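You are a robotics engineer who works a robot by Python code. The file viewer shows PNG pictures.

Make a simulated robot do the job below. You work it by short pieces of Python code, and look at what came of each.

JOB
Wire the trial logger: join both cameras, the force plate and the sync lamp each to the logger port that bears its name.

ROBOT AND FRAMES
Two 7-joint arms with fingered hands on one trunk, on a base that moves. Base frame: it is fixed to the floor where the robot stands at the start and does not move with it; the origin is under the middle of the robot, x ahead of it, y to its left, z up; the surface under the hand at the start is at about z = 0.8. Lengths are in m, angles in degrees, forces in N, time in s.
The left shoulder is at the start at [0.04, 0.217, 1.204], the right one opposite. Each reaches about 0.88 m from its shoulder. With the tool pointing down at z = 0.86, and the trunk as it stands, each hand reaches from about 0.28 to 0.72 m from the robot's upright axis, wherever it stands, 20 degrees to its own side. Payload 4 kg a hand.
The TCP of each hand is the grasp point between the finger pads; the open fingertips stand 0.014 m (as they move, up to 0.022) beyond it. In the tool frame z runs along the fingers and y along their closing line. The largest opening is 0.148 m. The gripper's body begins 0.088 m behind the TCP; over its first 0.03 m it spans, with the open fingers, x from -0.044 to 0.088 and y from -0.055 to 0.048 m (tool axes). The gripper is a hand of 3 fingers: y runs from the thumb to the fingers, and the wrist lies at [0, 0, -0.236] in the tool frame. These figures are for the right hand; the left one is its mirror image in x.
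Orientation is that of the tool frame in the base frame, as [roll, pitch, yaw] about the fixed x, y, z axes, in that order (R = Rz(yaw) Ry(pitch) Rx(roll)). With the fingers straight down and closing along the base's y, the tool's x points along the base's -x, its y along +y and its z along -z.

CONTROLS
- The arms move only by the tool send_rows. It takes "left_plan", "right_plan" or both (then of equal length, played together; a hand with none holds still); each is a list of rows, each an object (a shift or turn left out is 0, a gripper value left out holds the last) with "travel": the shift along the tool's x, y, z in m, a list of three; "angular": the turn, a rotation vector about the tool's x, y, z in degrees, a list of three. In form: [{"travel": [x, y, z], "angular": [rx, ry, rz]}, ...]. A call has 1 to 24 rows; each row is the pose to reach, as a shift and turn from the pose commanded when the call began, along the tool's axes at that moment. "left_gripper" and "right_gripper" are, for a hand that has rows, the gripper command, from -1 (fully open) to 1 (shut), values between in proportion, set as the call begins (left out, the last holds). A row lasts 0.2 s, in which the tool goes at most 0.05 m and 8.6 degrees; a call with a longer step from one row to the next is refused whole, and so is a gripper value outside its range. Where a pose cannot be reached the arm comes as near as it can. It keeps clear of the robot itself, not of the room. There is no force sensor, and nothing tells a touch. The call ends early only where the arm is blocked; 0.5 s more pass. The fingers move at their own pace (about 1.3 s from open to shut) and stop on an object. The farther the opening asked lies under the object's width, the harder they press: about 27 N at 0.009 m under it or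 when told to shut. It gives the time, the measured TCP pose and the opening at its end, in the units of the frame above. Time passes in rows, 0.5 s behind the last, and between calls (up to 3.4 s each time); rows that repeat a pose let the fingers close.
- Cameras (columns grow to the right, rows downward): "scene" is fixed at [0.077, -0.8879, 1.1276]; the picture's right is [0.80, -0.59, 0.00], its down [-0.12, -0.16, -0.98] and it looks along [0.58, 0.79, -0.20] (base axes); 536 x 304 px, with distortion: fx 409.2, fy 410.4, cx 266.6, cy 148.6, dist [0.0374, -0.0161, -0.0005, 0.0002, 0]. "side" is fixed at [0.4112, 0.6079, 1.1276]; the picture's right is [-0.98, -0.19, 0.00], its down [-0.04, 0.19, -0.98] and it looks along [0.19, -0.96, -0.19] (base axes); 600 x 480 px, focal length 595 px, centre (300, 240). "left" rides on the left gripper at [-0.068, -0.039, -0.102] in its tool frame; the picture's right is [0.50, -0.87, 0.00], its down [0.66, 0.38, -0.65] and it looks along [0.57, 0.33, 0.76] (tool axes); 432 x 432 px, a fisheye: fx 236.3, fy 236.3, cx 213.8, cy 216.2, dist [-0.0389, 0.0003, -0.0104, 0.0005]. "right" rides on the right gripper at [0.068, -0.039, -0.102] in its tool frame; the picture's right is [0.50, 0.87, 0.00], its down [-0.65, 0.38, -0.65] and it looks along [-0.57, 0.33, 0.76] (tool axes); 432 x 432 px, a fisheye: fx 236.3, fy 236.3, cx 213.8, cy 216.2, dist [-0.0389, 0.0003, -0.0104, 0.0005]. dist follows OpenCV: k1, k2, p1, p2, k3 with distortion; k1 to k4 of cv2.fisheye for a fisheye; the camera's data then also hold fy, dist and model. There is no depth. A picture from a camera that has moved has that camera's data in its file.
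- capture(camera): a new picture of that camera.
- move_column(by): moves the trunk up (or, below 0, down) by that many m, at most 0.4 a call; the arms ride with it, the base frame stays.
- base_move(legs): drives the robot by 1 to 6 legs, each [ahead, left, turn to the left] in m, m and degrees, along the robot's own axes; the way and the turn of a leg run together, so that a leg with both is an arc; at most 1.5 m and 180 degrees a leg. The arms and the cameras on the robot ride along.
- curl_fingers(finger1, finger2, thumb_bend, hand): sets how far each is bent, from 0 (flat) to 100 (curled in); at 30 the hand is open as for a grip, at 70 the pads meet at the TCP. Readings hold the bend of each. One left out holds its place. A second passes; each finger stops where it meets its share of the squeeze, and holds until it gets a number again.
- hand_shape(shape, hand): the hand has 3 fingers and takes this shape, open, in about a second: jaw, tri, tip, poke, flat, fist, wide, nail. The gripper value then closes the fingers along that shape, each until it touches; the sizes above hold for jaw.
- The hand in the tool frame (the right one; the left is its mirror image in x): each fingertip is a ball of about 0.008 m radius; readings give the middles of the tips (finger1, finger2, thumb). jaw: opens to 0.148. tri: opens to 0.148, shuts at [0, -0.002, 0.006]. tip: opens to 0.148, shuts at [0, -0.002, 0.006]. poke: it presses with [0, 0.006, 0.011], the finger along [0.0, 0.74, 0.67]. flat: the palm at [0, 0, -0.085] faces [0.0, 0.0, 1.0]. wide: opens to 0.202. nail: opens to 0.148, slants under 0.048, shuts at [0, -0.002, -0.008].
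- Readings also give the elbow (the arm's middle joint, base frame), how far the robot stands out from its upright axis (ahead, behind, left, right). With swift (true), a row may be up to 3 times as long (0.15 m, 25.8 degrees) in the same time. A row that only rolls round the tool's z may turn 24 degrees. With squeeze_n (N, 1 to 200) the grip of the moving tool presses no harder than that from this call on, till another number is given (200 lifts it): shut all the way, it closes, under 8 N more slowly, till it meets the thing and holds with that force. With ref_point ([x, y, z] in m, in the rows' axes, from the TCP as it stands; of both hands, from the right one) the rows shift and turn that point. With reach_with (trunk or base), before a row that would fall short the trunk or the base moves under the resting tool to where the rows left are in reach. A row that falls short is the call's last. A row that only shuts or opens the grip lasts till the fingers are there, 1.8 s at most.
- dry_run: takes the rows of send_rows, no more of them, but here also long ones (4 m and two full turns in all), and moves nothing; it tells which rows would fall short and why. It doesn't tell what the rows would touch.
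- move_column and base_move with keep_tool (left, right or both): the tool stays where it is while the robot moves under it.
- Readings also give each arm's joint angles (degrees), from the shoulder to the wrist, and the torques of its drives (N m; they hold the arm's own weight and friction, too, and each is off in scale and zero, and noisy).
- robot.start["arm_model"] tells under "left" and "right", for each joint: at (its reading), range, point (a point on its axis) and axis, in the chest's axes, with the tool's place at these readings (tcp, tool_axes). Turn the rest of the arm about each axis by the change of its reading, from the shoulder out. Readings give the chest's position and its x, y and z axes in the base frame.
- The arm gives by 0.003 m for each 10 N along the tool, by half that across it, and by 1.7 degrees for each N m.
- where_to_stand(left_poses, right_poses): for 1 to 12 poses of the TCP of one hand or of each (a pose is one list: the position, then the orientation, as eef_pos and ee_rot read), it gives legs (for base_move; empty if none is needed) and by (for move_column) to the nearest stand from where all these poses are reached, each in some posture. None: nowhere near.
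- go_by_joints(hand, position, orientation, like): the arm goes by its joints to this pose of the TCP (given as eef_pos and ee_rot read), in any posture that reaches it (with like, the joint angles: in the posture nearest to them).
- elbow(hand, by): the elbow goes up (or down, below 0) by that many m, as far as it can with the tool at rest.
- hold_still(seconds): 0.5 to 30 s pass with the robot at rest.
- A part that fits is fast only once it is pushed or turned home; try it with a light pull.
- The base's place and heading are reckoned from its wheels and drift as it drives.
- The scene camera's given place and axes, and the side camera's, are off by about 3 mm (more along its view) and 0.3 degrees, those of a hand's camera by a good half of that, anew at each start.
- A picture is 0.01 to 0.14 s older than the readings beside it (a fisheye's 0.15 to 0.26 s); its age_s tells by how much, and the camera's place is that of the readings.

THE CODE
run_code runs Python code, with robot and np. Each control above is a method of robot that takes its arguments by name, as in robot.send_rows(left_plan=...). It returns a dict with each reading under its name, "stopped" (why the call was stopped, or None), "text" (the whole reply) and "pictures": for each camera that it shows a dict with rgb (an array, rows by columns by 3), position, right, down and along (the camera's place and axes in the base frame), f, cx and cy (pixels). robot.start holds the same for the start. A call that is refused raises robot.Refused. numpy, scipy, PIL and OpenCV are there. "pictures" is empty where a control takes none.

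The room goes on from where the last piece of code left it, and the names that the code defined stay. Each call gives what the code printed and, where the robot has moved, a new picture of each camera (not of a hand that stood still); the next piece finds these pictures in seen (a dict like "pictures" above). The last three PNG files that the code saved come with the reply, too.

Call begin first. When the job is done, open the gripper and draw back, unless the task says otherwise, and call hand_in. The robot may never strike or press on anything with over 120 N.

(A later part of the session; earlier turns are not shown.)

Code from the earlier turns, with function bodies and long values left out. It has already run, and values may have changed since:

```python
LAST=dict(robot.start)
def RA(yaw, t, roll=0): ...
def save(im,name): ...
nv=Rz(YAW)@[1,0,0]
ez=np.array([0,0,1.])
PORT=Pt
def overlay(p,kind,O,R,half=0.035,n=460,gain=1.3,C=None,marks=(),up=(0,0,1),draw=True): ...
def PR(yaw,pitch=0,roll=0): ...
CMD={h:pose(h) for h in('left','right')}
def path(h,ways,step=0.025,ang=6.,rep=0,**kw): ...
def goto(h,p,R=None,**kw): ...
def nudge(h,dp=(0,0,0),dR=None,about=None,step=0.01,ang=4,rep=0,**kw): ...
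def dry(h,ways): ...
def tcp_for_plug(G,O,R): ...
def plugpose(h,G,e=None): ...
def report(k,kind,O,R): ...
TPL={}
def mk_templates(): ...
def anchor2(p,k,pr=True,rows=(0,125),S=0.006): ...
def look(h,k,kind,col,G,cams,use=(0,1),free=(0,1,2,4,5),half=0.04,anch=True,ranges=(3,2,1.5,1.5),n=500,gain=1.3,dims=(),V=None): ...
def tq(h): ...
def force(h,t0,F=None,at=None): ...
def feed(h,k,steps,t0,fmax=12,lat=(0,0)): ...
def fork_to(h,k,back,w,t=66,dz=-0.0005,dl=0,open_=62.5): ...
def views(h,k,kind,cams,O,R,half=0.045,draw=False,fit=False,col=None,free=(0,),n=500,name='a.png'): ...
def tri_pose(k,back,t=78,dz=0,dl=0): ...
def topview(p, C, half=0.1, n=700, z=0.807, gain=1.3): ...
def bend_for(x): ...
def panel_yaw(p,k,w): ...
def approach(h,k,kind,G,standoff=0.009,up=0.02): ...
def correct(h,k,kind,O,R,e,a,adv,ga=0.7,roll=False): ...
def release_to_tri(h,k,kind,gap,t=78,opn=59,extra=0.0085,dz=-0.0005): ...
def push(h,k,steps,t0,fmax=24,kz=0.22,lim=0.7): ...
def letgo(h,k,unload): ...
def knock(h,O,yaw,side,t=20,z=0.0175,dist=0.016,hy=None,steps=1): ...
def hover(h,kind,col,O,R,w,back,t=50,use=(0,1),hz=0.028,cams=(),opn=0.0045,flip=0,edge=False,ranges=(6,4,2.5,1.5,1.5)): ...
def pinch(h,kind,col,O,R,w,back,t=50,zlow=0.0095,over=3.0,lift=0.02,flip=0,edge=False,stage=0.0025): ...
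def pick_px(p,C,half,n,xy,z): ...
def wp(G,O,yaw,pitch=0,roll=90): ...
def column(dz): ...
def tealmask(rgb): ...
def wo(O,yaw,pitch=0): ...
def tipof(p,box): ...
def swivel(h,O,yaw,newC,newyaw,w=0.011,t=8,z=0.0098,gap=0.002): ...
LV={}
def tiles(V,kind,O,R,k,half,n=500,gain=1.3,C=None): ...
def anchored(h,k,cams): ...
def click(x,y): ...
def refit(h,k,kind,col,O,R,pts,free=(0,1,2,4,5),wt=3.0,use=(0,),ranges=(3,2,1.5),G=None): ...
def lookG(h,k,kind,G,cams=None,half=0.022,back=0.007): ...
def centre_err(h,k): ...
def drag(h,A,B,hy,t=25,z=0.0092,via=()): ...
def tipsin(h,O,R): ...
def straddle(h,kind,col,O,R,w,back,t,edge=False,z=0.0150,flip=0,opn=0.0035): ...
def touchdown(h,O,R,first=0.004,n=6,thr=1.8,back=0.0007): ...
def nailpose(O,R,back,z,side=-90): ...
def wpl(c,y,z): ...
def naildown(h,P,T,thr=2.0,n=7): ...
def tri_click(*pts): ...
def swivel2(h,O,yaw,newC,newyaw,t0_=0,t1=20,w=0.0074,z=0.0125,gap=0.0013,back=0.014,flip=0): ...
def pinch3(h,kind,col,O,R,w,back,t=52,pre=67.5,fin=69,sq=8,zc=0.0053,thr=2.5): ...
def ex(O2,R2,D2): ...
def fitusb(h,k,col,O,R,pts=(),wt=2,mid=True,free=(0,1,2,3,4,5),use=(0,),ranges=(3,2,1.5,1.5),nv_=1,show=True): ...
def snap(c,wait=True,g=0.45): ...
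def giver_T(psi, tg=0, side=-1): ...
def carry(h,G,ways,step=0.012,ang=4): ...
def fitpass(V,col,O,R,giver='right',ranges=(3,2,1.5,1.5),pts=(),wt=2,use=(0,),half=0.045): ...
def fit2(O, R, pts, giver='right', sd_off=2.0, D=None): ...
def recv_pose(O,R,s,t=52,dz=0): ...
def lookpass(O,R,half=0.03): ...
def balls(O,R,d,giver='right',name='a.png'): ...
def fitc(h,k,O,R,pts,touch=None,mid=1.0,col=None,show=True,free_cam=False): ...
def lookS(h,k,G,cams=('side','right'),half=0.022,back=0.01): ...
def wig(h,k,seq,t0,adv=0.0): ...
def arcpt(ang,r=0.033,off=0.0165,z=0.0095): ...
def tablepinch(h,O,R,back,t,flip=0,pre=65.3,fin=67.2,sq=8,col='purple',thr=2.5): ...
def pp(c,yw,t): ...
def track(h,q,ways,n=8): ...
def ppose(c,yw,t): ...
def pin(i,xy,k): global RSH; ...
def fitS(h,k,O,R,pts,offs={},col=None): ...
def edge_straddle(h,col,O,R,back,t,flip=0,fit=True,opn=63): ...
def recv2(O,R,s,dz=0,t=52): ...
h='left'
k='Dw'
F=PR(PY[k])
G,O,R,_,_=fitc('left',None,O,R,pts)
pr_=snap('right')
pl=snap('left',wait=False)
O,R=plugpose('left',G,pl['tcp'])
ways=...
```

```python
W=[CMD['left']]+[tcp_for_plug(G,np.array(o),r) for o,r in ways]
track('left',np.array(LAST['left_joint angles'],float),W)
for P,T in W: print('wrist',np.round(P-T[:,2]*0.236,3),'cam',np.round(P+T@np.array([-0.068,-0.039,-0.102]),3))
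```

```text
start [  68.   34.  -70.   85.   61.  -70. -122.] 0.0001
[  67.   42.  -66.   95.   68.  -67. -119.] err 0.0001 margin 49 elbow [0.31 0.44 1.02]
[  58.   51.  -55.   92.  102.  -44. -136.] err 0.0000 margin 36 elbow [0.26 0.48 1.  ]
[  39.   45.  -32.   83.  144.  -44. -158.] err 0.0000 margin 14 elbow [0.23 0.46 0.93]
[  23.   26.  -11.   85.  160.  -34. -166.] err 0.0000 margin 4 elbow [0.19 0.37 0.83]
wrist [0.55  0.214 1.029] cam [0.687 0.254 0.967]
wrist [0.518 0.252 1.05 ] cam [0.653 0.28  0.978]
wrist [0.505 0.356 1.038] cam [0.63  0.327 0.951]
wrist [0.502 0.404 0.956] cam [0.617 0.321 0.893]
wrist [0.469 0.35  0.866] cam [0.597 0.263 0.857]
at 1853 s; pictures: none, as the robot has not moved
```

```python
ways=[([0.70,0.185,0.885],PR(-10,0,-10)),([0.67,0.19,0.945],PR(-10,0,-50)),([0.66,0.20,0.99],PR(-10,0,-100))]
carry('left',G,ways)
pl=snap('left'); pr_=snap('right',wait=False); O,R=plugpose('left',G,pl['tcp']); print(LAST['left_joint angles'],LAST['left_elbow'])
tiles([pl,pr_],'usb',O,R,None,0.06,n=600,C=O-0.03*R[:,0]-ez*0.01,gain=1.5)
```

```text
left cmd [0.6408 0.2128 0.9878] read-cmd [0.2 0.4 0.7] [-0.2  0.   0.1]
[34.4, 39.0, -20.0, 84.8, 140.3, -47.3, -148.3] [0.2285, 0.4395, 0.8966]
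at 1859 s; pictures: scene, left, side, a.png
```

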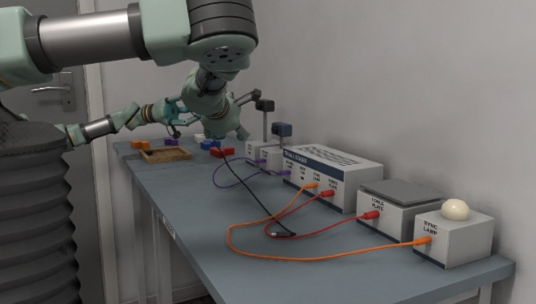

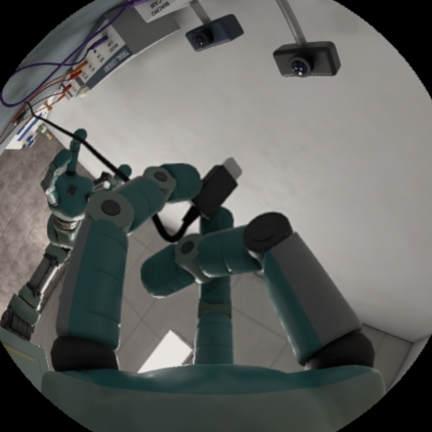

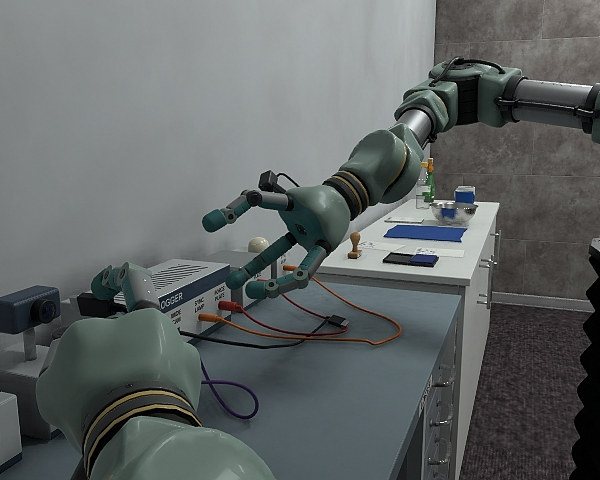

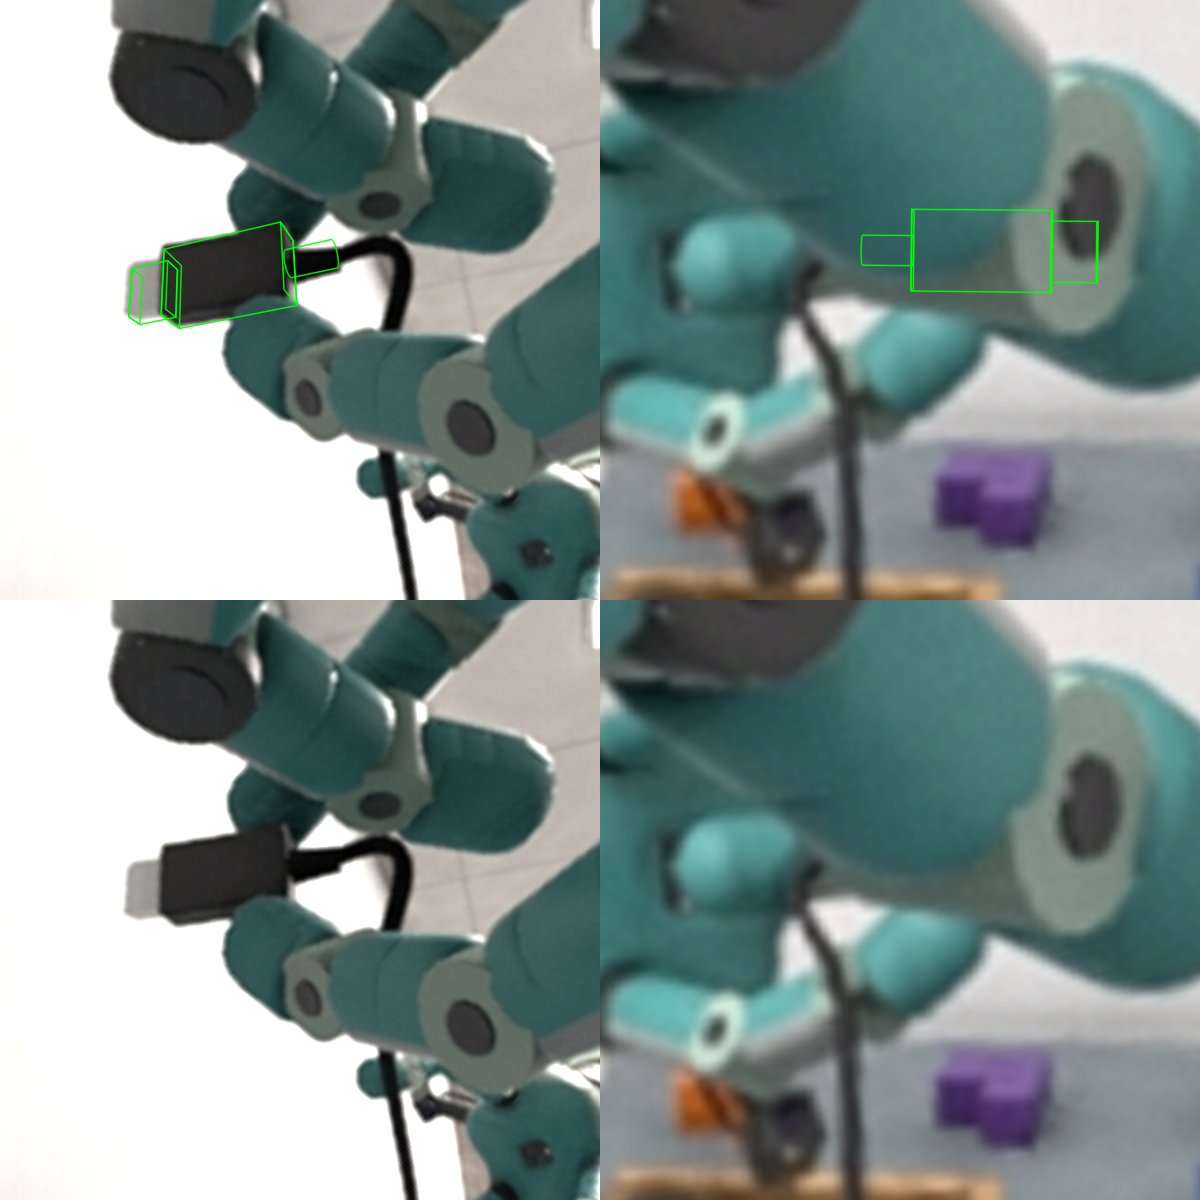

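```python
goto('right',[0.50,-0.30,1.0],RA(20,55))
ways=[([0.66,0.20,0.99],PR(20,-10,-100)),([0.66,0.21,0.99],PR(50,-20,-90)),([0.66,0.21,0.99],PR(50,-20,-45)),([0.66,0.21,0.98],PR(45,-15,0)),([0.67,0.20,0.95],PR(10,0,0))]
W=[CMD['left']]+[tcp_for_plug(G,np.array(o),r) for o,r in ways]
track('left',np.array(LAST['left_joint angles'],float),W)
for P,T in W: print('wrist',np.round(P-T[:,2]*0.236,3),'cam',np.round(P+T@np.array([-0.068,-0.039,-0.102]),3))
dry('left',W[1:])
```

```text
right cmd [ 0.4999 -0.3     1.    ] read-cmd [-0.8 -0.3  0.1] [0.  0.2 0. ]
start [  35.   38.  -20.   83.  140.  -48. -149.] 0.0001
[  35.   47.  -48.  105.  110.   23. -163.] err 0.0001 margin 9 elbow [0.21 0.47 0.92]
[ 104.   16. -145.  111.  116.  136. -170.] err 0.1516 margin 2 elbow [0.39 0.3  1.19]
[ 132.    0. -145.  128.  162.   94. -170.] err 0.2947 margin 2 elbow [0.33 0.2  1.35]
[ 121.    2. -145.   94.   97.  -91.  -21.] err 0.4660 margin 2 elbow [0.37 0.21 1.29]
[ 120.   26. -137.  105.   71.  -61.  -62.] err 0.0000 margin 10 elbow [0.34 0.36 1.27]
wrist [0.501 0.4   0.956] cam [0.615 0.308 0.905]
wrist [0.431 0.297 0.923] cam [0.582 0.276 0.895]
wrist [0.413 0.185 0.921] cam [0.551 0.254 0.906]
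wrist [0.422 0.121 1.037] cam [0.518 0.237 0.998]
wrist [0.495 0.05  1.098] cam [0.549 0.194 1.071]
wrist [0.481 0.171 1.123] cam [0.596 0.255 1.062]
left hand would fall short: row 2, 3, 4, 5 (row 2: joint 3, 7 at its end (1 is at the shoulder); short by 0.001 m and 17.0 degrees; another posture of the arm reaches the last pose; with reach_with the robot looks for a place from which the rows are in reach)
at 1863 s; pictures: scene, right, side
```

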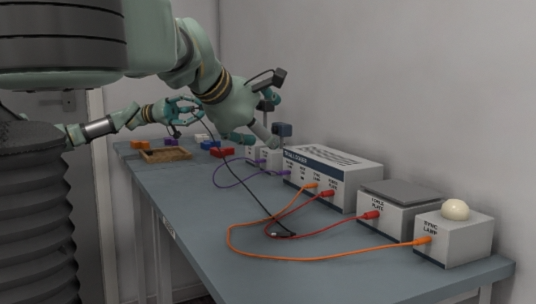

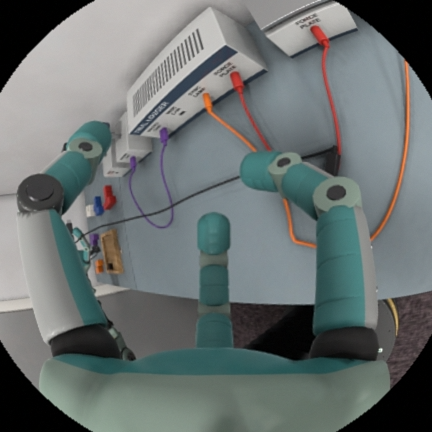

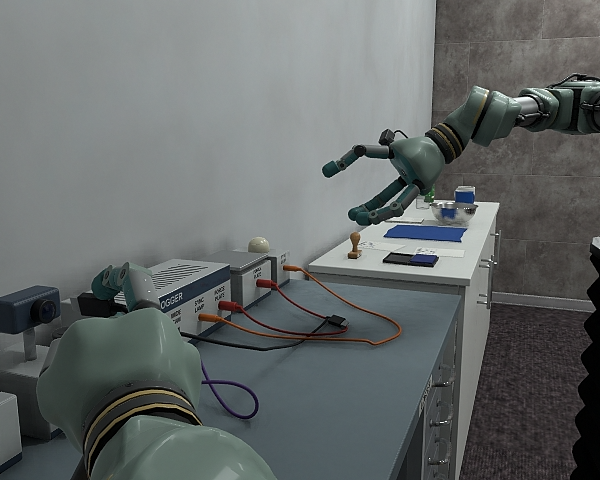

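```python
ways=[([0.66,0.20,0.99],PR(0,0,-75)),([0.66,0.21,0.99],PR(20,0,-50)),([0.66,0.22,0.99],PR(38,-5,-25)),([0.66,0.22,0.98],PR(42,-8,0)),([0.67,0.20,0.95],PR(10,0,0))]
W=[CMD['left']]+[tcp_for_plug(G,np.array(o),r) for o,r in ways]
track('left',np.array(LAST['left_joint angles'],float),W)
r=dry('left',W[1:])
```

```text
start [  35.   38.  -20.   83.  140.  -48. -149.] 0.0001
[  47.   53.  -43.  100.   97.  -29. -120.] err 0.0000 margin 44 elbow [0.23 0.5  0.98]
[ 57.  48. -48. 116.  56. -74. -63.] err 0.0001 margin 28 elbow [0.27 0.47 1.  ]
[  70.   33.  -60.  111.   67. -127.  -38.] err 0.0000 margin 33 elbow [0.35 0.39 1.02]
[  77.   21.  -70.   96.   92. -159.  -25.] err 0.0000 margin 5 elbow [0.38 0.32 1.05]
[  69.   33.  -59.  105.   72. -116.  -82.] err 0.0000 margin 39 elbow [0.34 0.39 1.02]
every row is in reach
at 1863 s; pictures: scene, side
```

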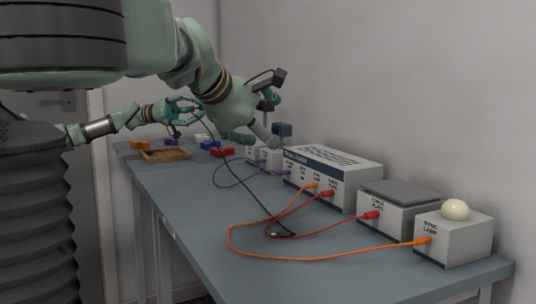

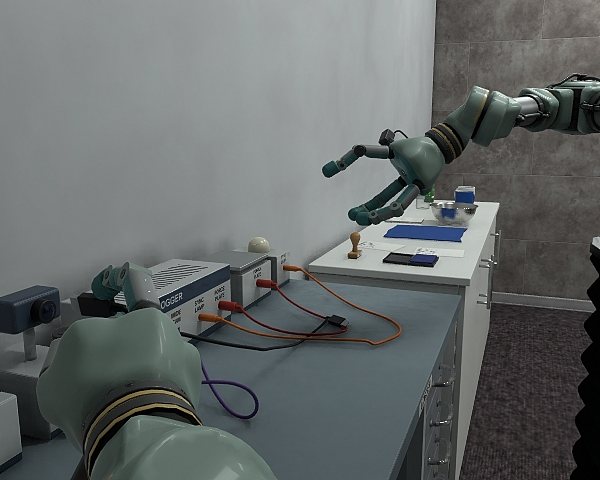

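```python
ways=[([0.66,0.20,0.99],PR(0,0,-75)),([0.66,0.21,0.99],PR(20,0,-50)),([0.66,0.225,0.99],PR(35,-5,-25)),([0.66,0.235,0.99],PR(35,-5,0))]
carry('left',G,ways)
pl=snap('left'); pr_=snap('right',wait=False); O,R=plugpose('left',G,pl['tcp']); print(LAST['left_joint angles'],LAST['left_elbow'])
tiles([pl,pr_],'usb',O,R,None,0.06,n=500,C=O-0.03*R[:,0]-ez*0.01,gain=1.5)
```

```text
left cmd [0.6416 0.2232 0.9977] read-cmd [-0.4  0.9  0.8] [0.1 0.1 0.1]
[80.7, 28.4, -70.8, 102.0, 89.3, -146.2, -38.8] [0.3727, 0.3655, 1.0725]
at 1871 s; pictures: scene, left, side, a.png
```

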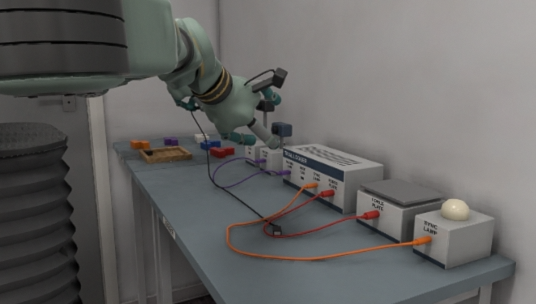

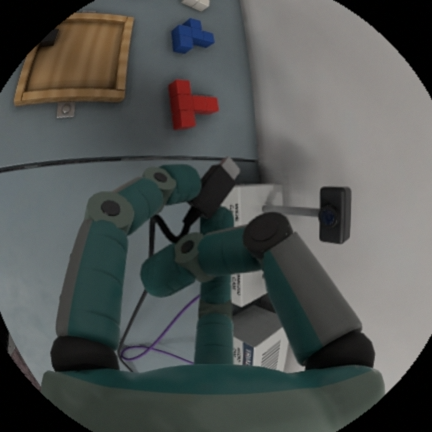

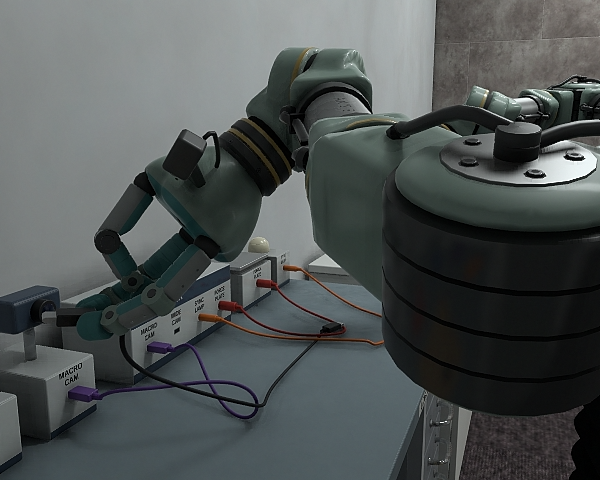

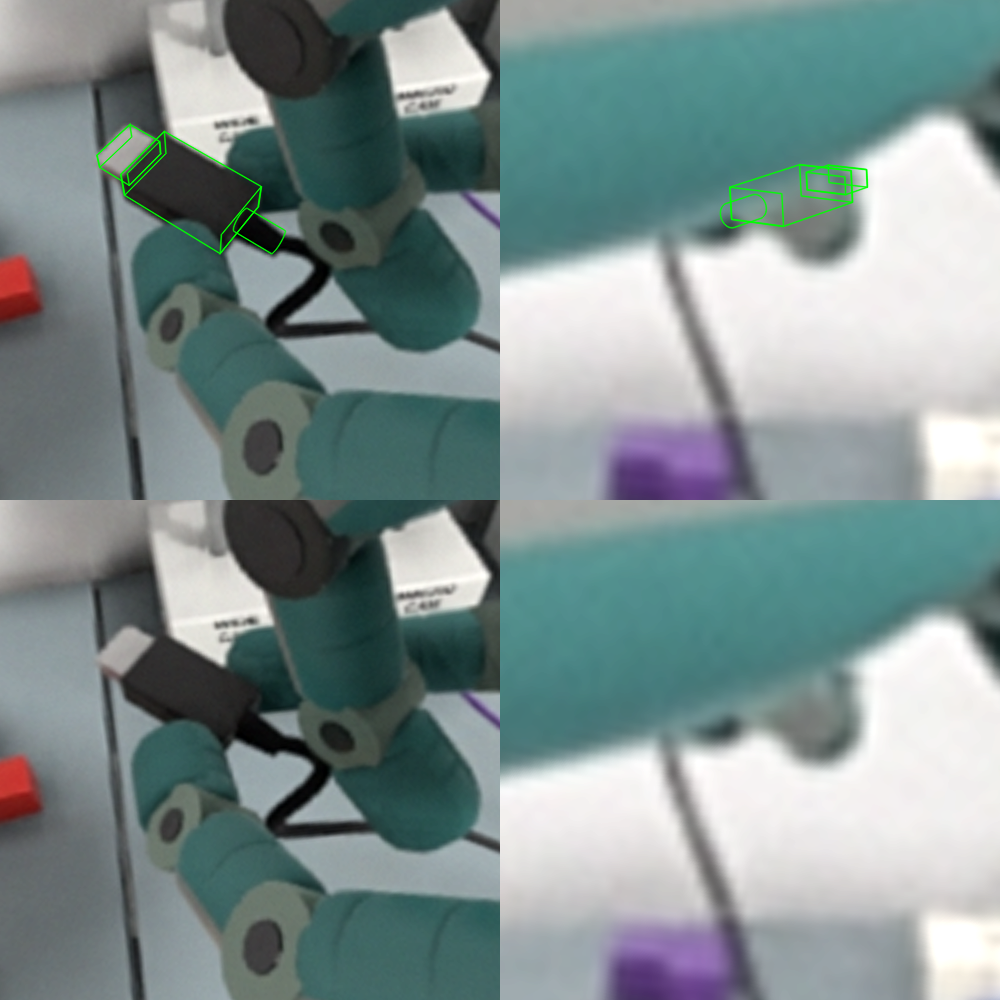

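```python
ways=[([0.63,0.21,0.95],PR(25,0,0)),([0.64,0.195,0.89],PR(12,0,0)),([0.69,0.188,0.865],PR(-2,0,0)),(PORT[k]-nv*0.045+ez*0.008,F)]
W=[CMD['left']]+[tcp_for_plug(G,np.array(o),r) for o,r in ways]
track('left',np.array(LAST['left_joint angles'],float),W)
carry('left',G,ways); print(LAST['left_joint angles'],LAST['left_elbow'])
path('right',[(np.array([0.62,-0.05,0.97]),RA(35,58)),(np.array([0.68,0.055,0.91]),RA(40,58))])
pr_=snap('right'); pl=snap('left',wait=False); O,R=plugpose('left',G,pl['tcp'])
tiles([pl,pr_],'usb',O,R,k,0.06,n=600,C=O-0.02*R[:,0]-ez*0.005,gain=1.7)
```

```text
start [  80.   28.  -70.  101.   88. -145.  -41.] 0.0001
[  75.   31.  -68.  110.   87. -139.  -48.] err 0.0001 margin 25 elbow [0.36 0.38 1.04]
[  65.   35.  -65.  111.   67. -116.  -73.] err 0.0000 margin 33 elbow [0.33 0.4  1.  ]
[  64.   36.  -65.   99.   59.  -88. -104.] err 0.0000 margin 45 elbow [0.32 0.41 0.99]
[  65.   32.  -65.   83.   60.  -71. -125.] err 0.0000 margin 47 elbow [0.34 0.39 0.99]
left cmd [0.7214 0.1815 0.8583] read-cmd [-1.1  0.5 -0.5] [-0.2 -0.2  0.2]
[65.6, 33.3, -65.8, 85.1, 59.7, -71.0, -123.0] [0.3358, 0.3918, 0.998]
right cmd [0.6798 0.0553 0.91  ] read-cmd [-1.5  2.  -0.1] [-0.  -0.  -0.2]
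at 1881 s; pictures: scene, right, left, side, a.png
```

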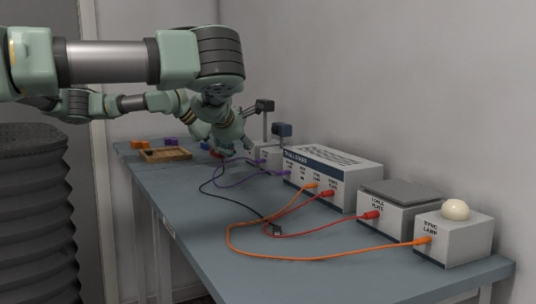

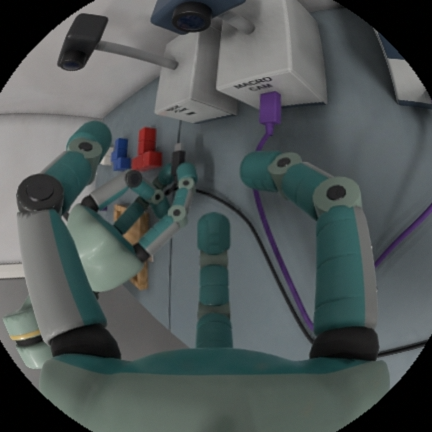

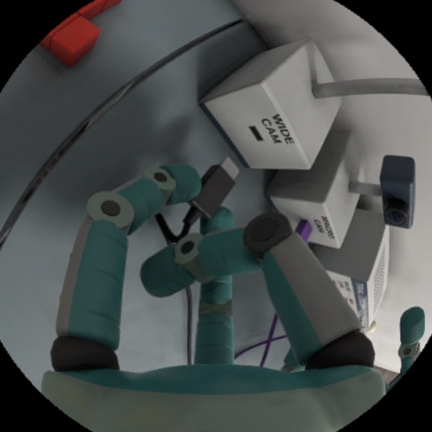

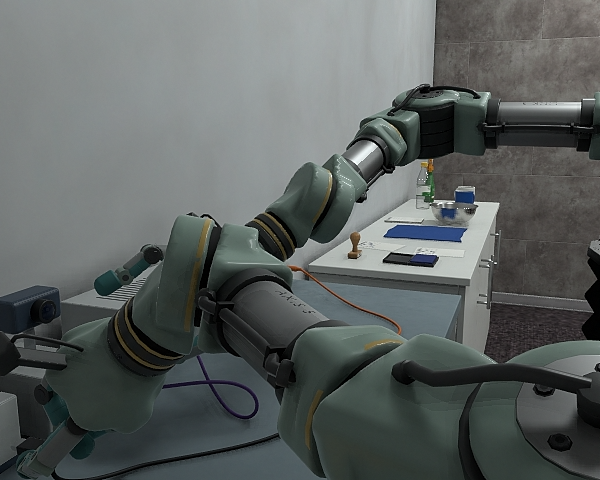

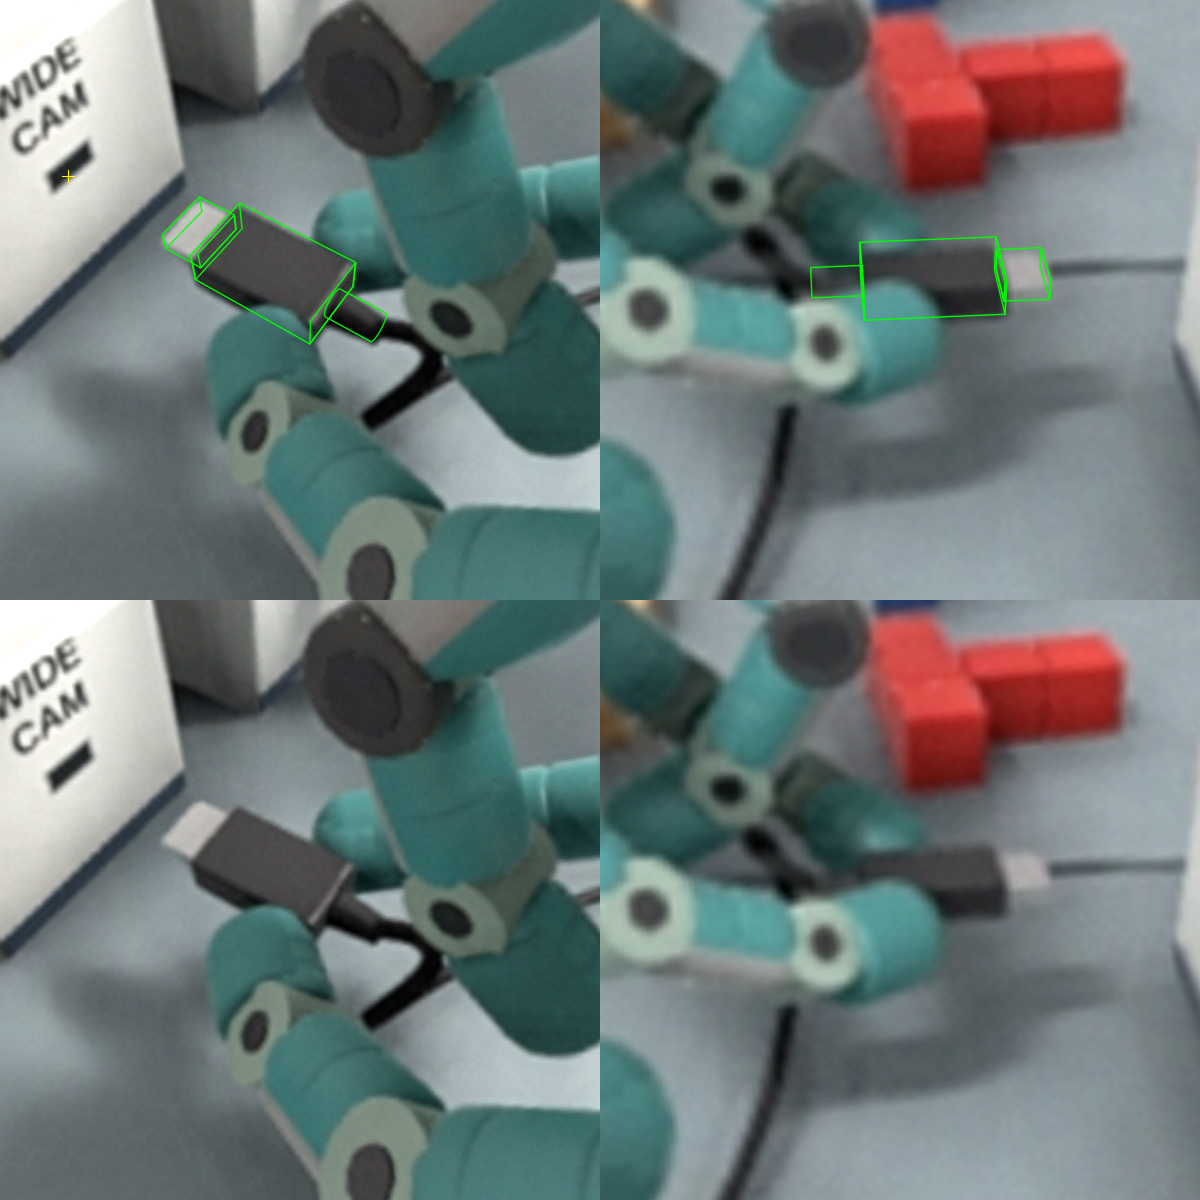

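```python
print(list(TPL))
carry('left',G,[(PORT[k]-nv*0.023,F)],step=0.008)
goto('right',[0.69,0.06,0.90],RA(30,58))
RSH=np.zeros(3)
O,R=lookS(h,k,G,cams=('right',),half=0.028,back=0.018)
```

```text
['Lm', 'Lw', 'Ls', 'Lf', 'Df', 'Ds', 'Dm', 'Dw']
left cmd [0.7431 0.1777 0.8502] read-cmd [-0.8  0.3 -1.2] [-0.2  0.2  0.2]
right cmd [0.6897 0.0603 0.9002] read-cmd [-1.7  2.1  1.4] [-0.2 -0.1 -0.1]
left anchor shift mm [ 0.1  2.2 -1.8] ncc 0.97
at 1885 s; pictures: scene, right, left, side, a.png
```

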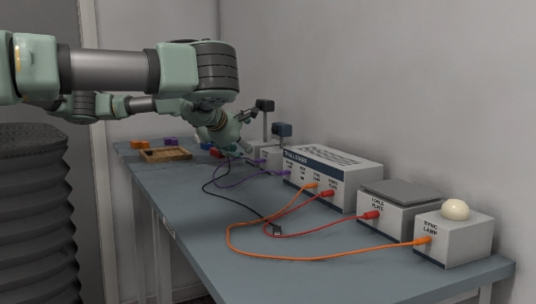

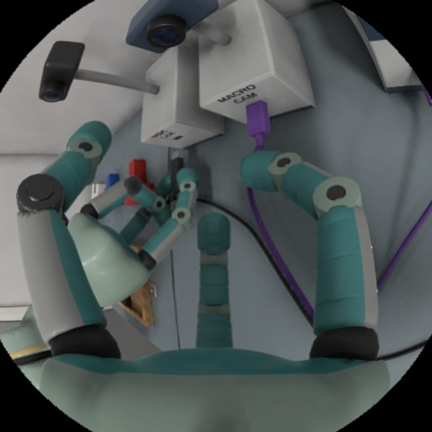

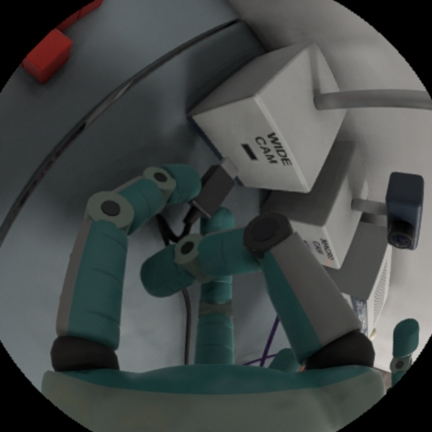

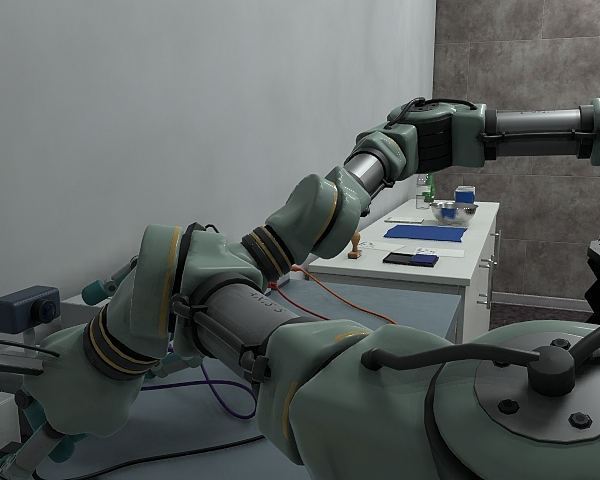

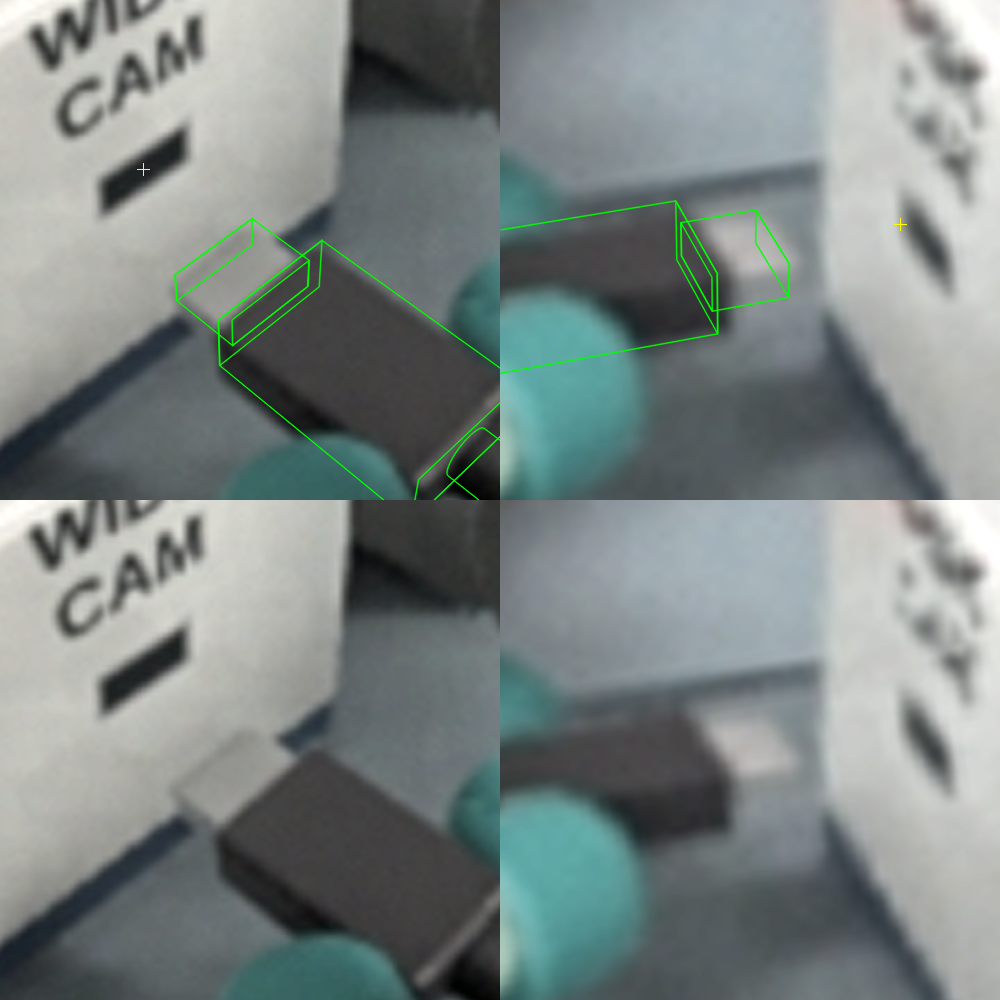

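```python
i,off=pin(1,(927,240),k); RSH=off; print(RSH*1000)
pts=[((217,330),(0,8,4)),((319,246),(0,-8,4)),((220,374),(0,8,-4)),((420,483),(-27.5,8,4)),((686,205),(0,8,4)),((730,272),(0,-8,4)),((730,330),(0,-8,-4))]
G1,O,R,e,a=fitS(h,k,O,R,pts,offs={1:off})
tiles(LV['V'],'usb',O,R,k,0.04,n=700,C=PORT[k]-nv*0.028,gain=1.8)
```

```text
[-2.1666  2.4792  1.4638]
res px [ 0.2 -0.4  0.3  0.  -0.2  0.  -0.1  0.2 -0.1 -0.1  0.  -0.   0.4  0.3] pinch in plug [-18.8  -1.1  -2.7] sd [0.2 0.3 0.3 1.7 1.2 0.7]
tip (ahead,left,up) mm [-16.02   3.92  -1.61] yaw,pitch(down+),roll [ 0.6  2.6 -1.8]
at 1885 s; pictures: a.png
```

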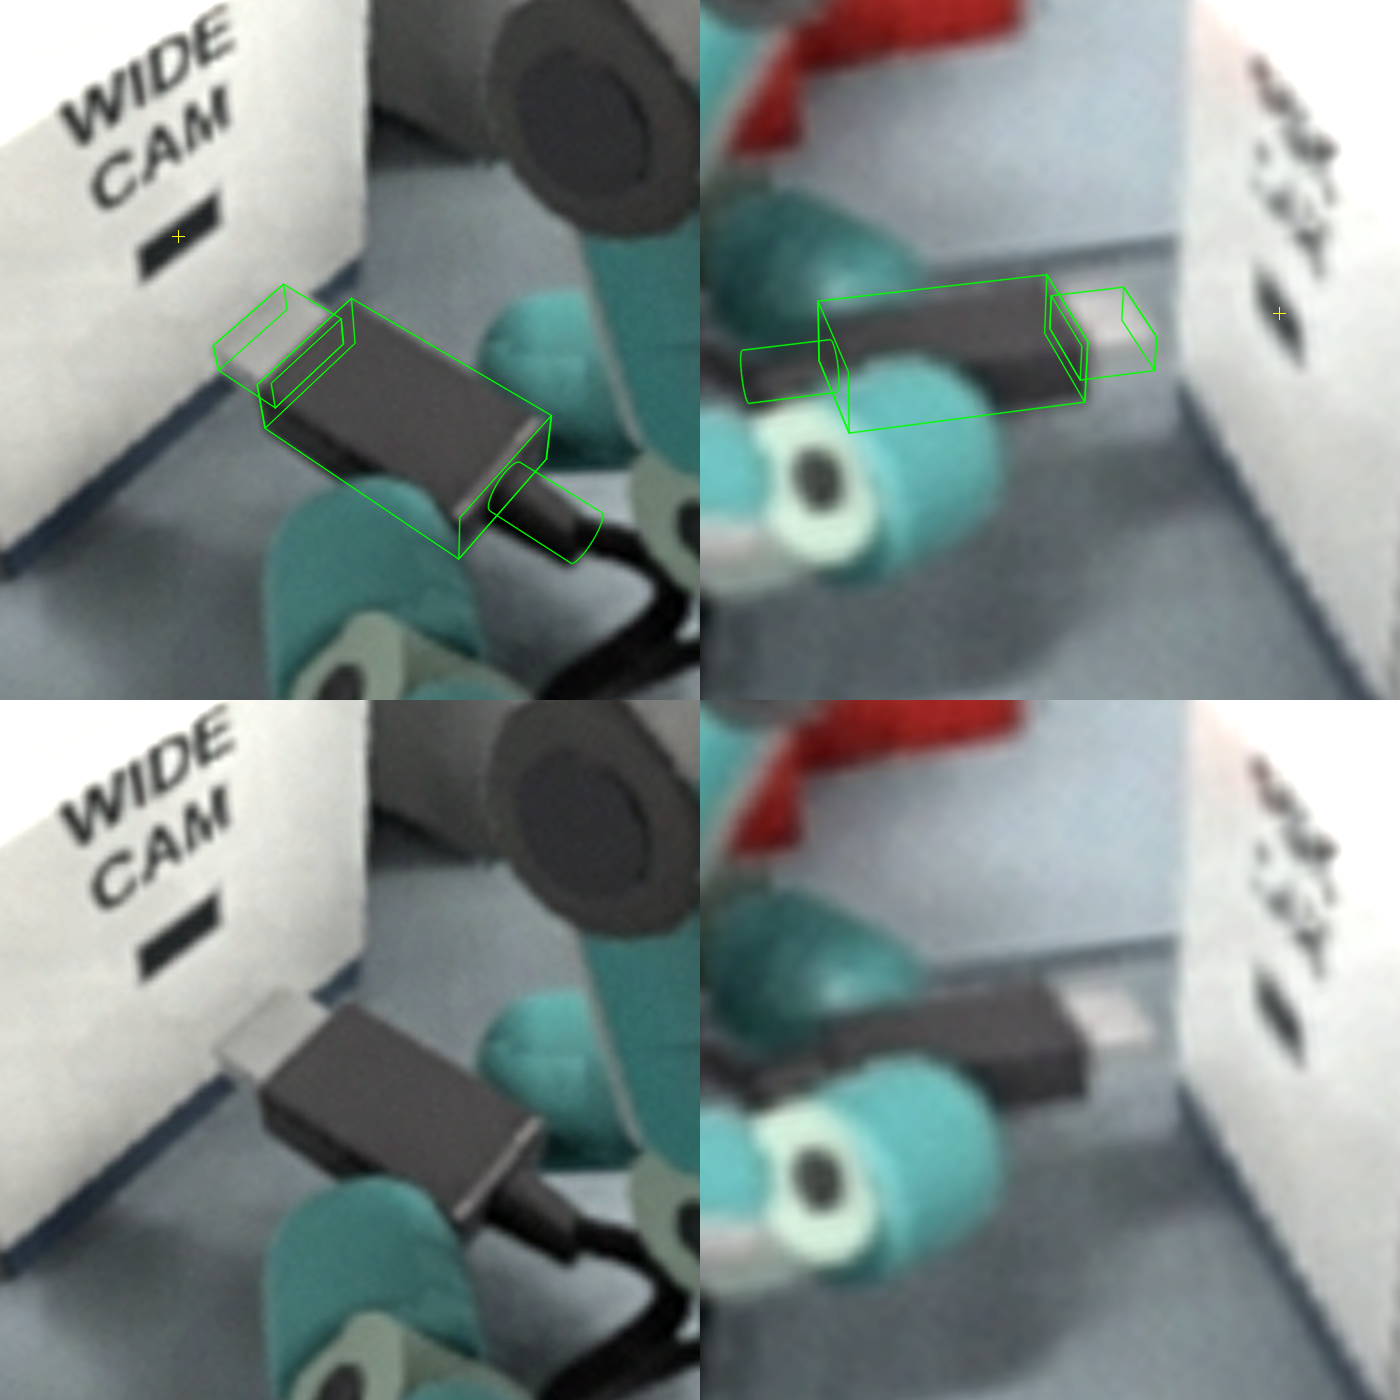

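```python
pts=[((260,385),(0,8,4)),((350,300),(0,-8,4)),((265,428),(0,8,-4)),((460,517),(-27.5,8,4)),((546,422),(-27.5,-8,4)),((1046,279),(0,8,4)),((1087,343),(0,-8,4)),((1087,400),(0,-8,-4)),((824,316),(-27.5,8,4))]
G,O,R,e,a=fitc(h,k,O,R,pts,mid=0.3,show=False)
correct(h,k,'usb',O,R,e,a,0.0105,ga=0.7,roll=True)
O,R=lookS(h,k,G,cams=('right',),half=0.025,back=0.014)
report(k,'usb',O,R)
tiles(LV['V'],'usb',O,R,k,0.028,n=700,C=PORT[k]-nv*0.017,gain=1.8)
```

```text
res px [-0.  -0.5  0.1  0.1  0.1 -0.4 -0.9  0.1  0.3  0.8 -0.1 -0.2  0.4 -0.2  0.6 -0.1 -0.3  0.4] pinch in plug [-19.2  -0.8  -1.5] sd [0.2 0.3 0.3 1.7 1.1 0.7]
tip (ahead,left,up) mm [-15.72   3.85  -1.78] yaw,pitch(down+),roll [ 1.1  0.5 -1.3]
left cmd [0.7527 0.1724 0.8518] read-cmd [-0.3 -0.  -0.2] [ 0.1  0.1 -0. ]
left anchor shift mm [ 0.3  2.2 -1.6] ncc 0.97
tip (ahead,left,up) mm [-4.97 -0.02  0.59] yaw,pitch(down+),roll [ 0.3  0.1 -0.3]
at 1886 s; pictures: scene, left, side, a.png
```

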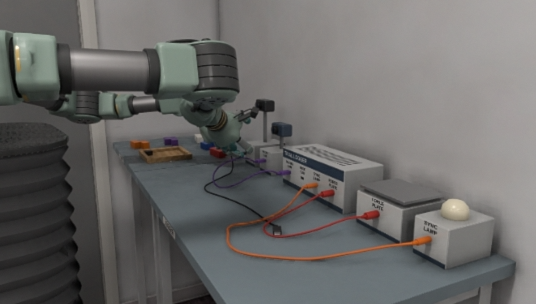

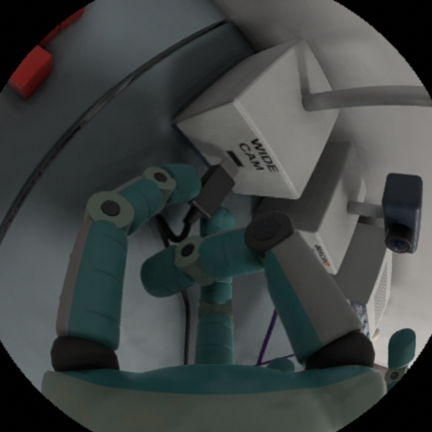

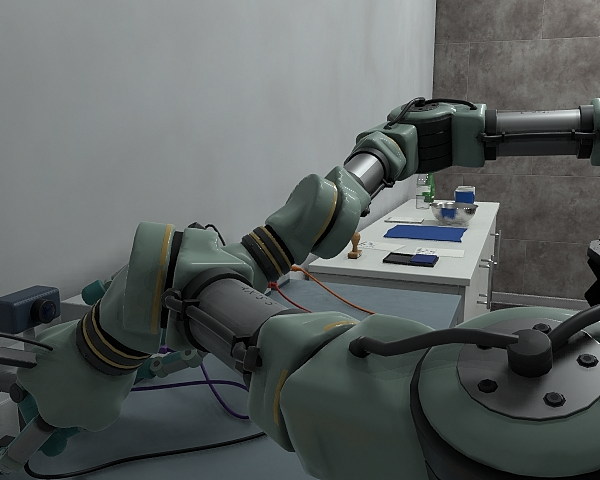

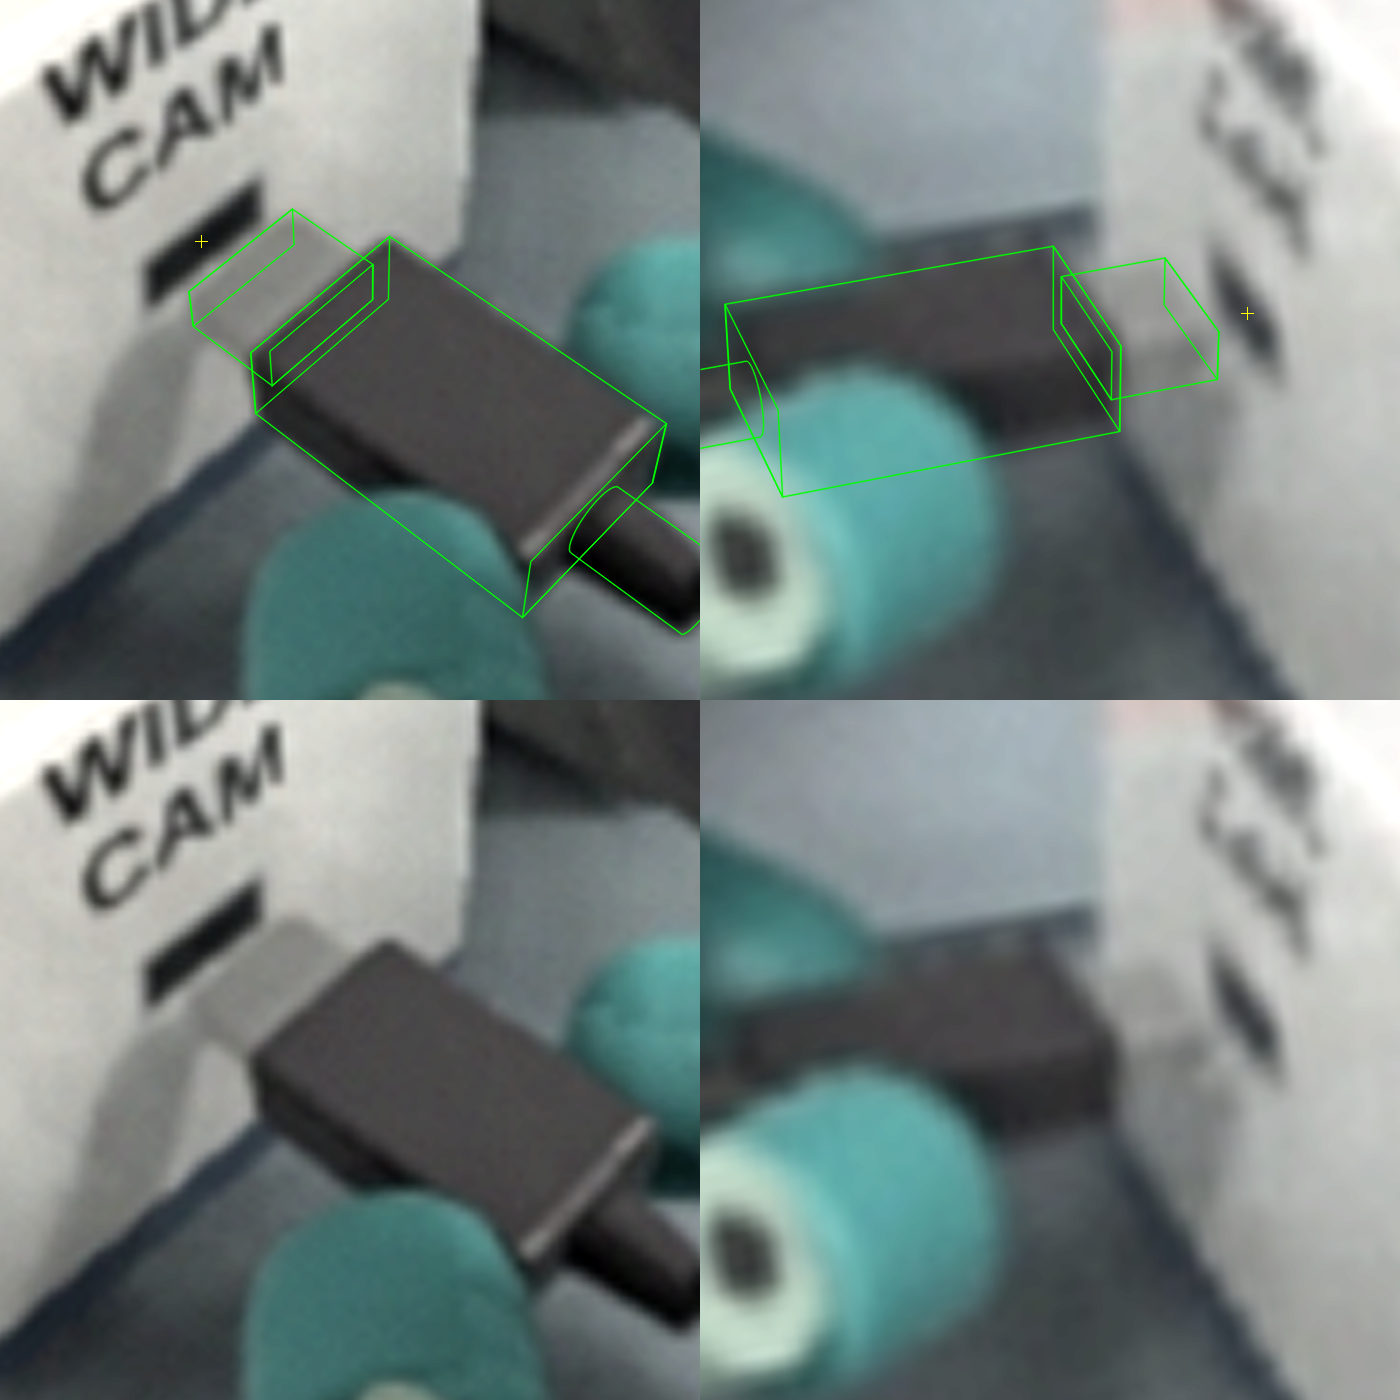

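```python
nudge(h,F@np.array([0.004,0,-0.0007]),free=False,step=0.002)
O,R=lookS(h,k,G,cams=('right',),half=0.018,back=0.008)
report(k,'usb',O,R)
tiles(LV['V'],'usb',O,R,k,0.018,n=600,C=PORT[k]-nv*0.008,gain=1.8)
```

```text
left cmd [0.7566 0.1717 0.8511] read-cmd [ 0.8  1.6 -0.6] [0.2 0.1 0.1]
left anchor shift mm [ 0.6  1.3 -0.7] ncc 0.96
tip (ahead,left,up) mm [-0.3  -0.35  0.78] yaw,pitch(down+),roll [ 0.3  0.1 -0.4]
at 1888 s; pictures: scene, left, side, a.png
```

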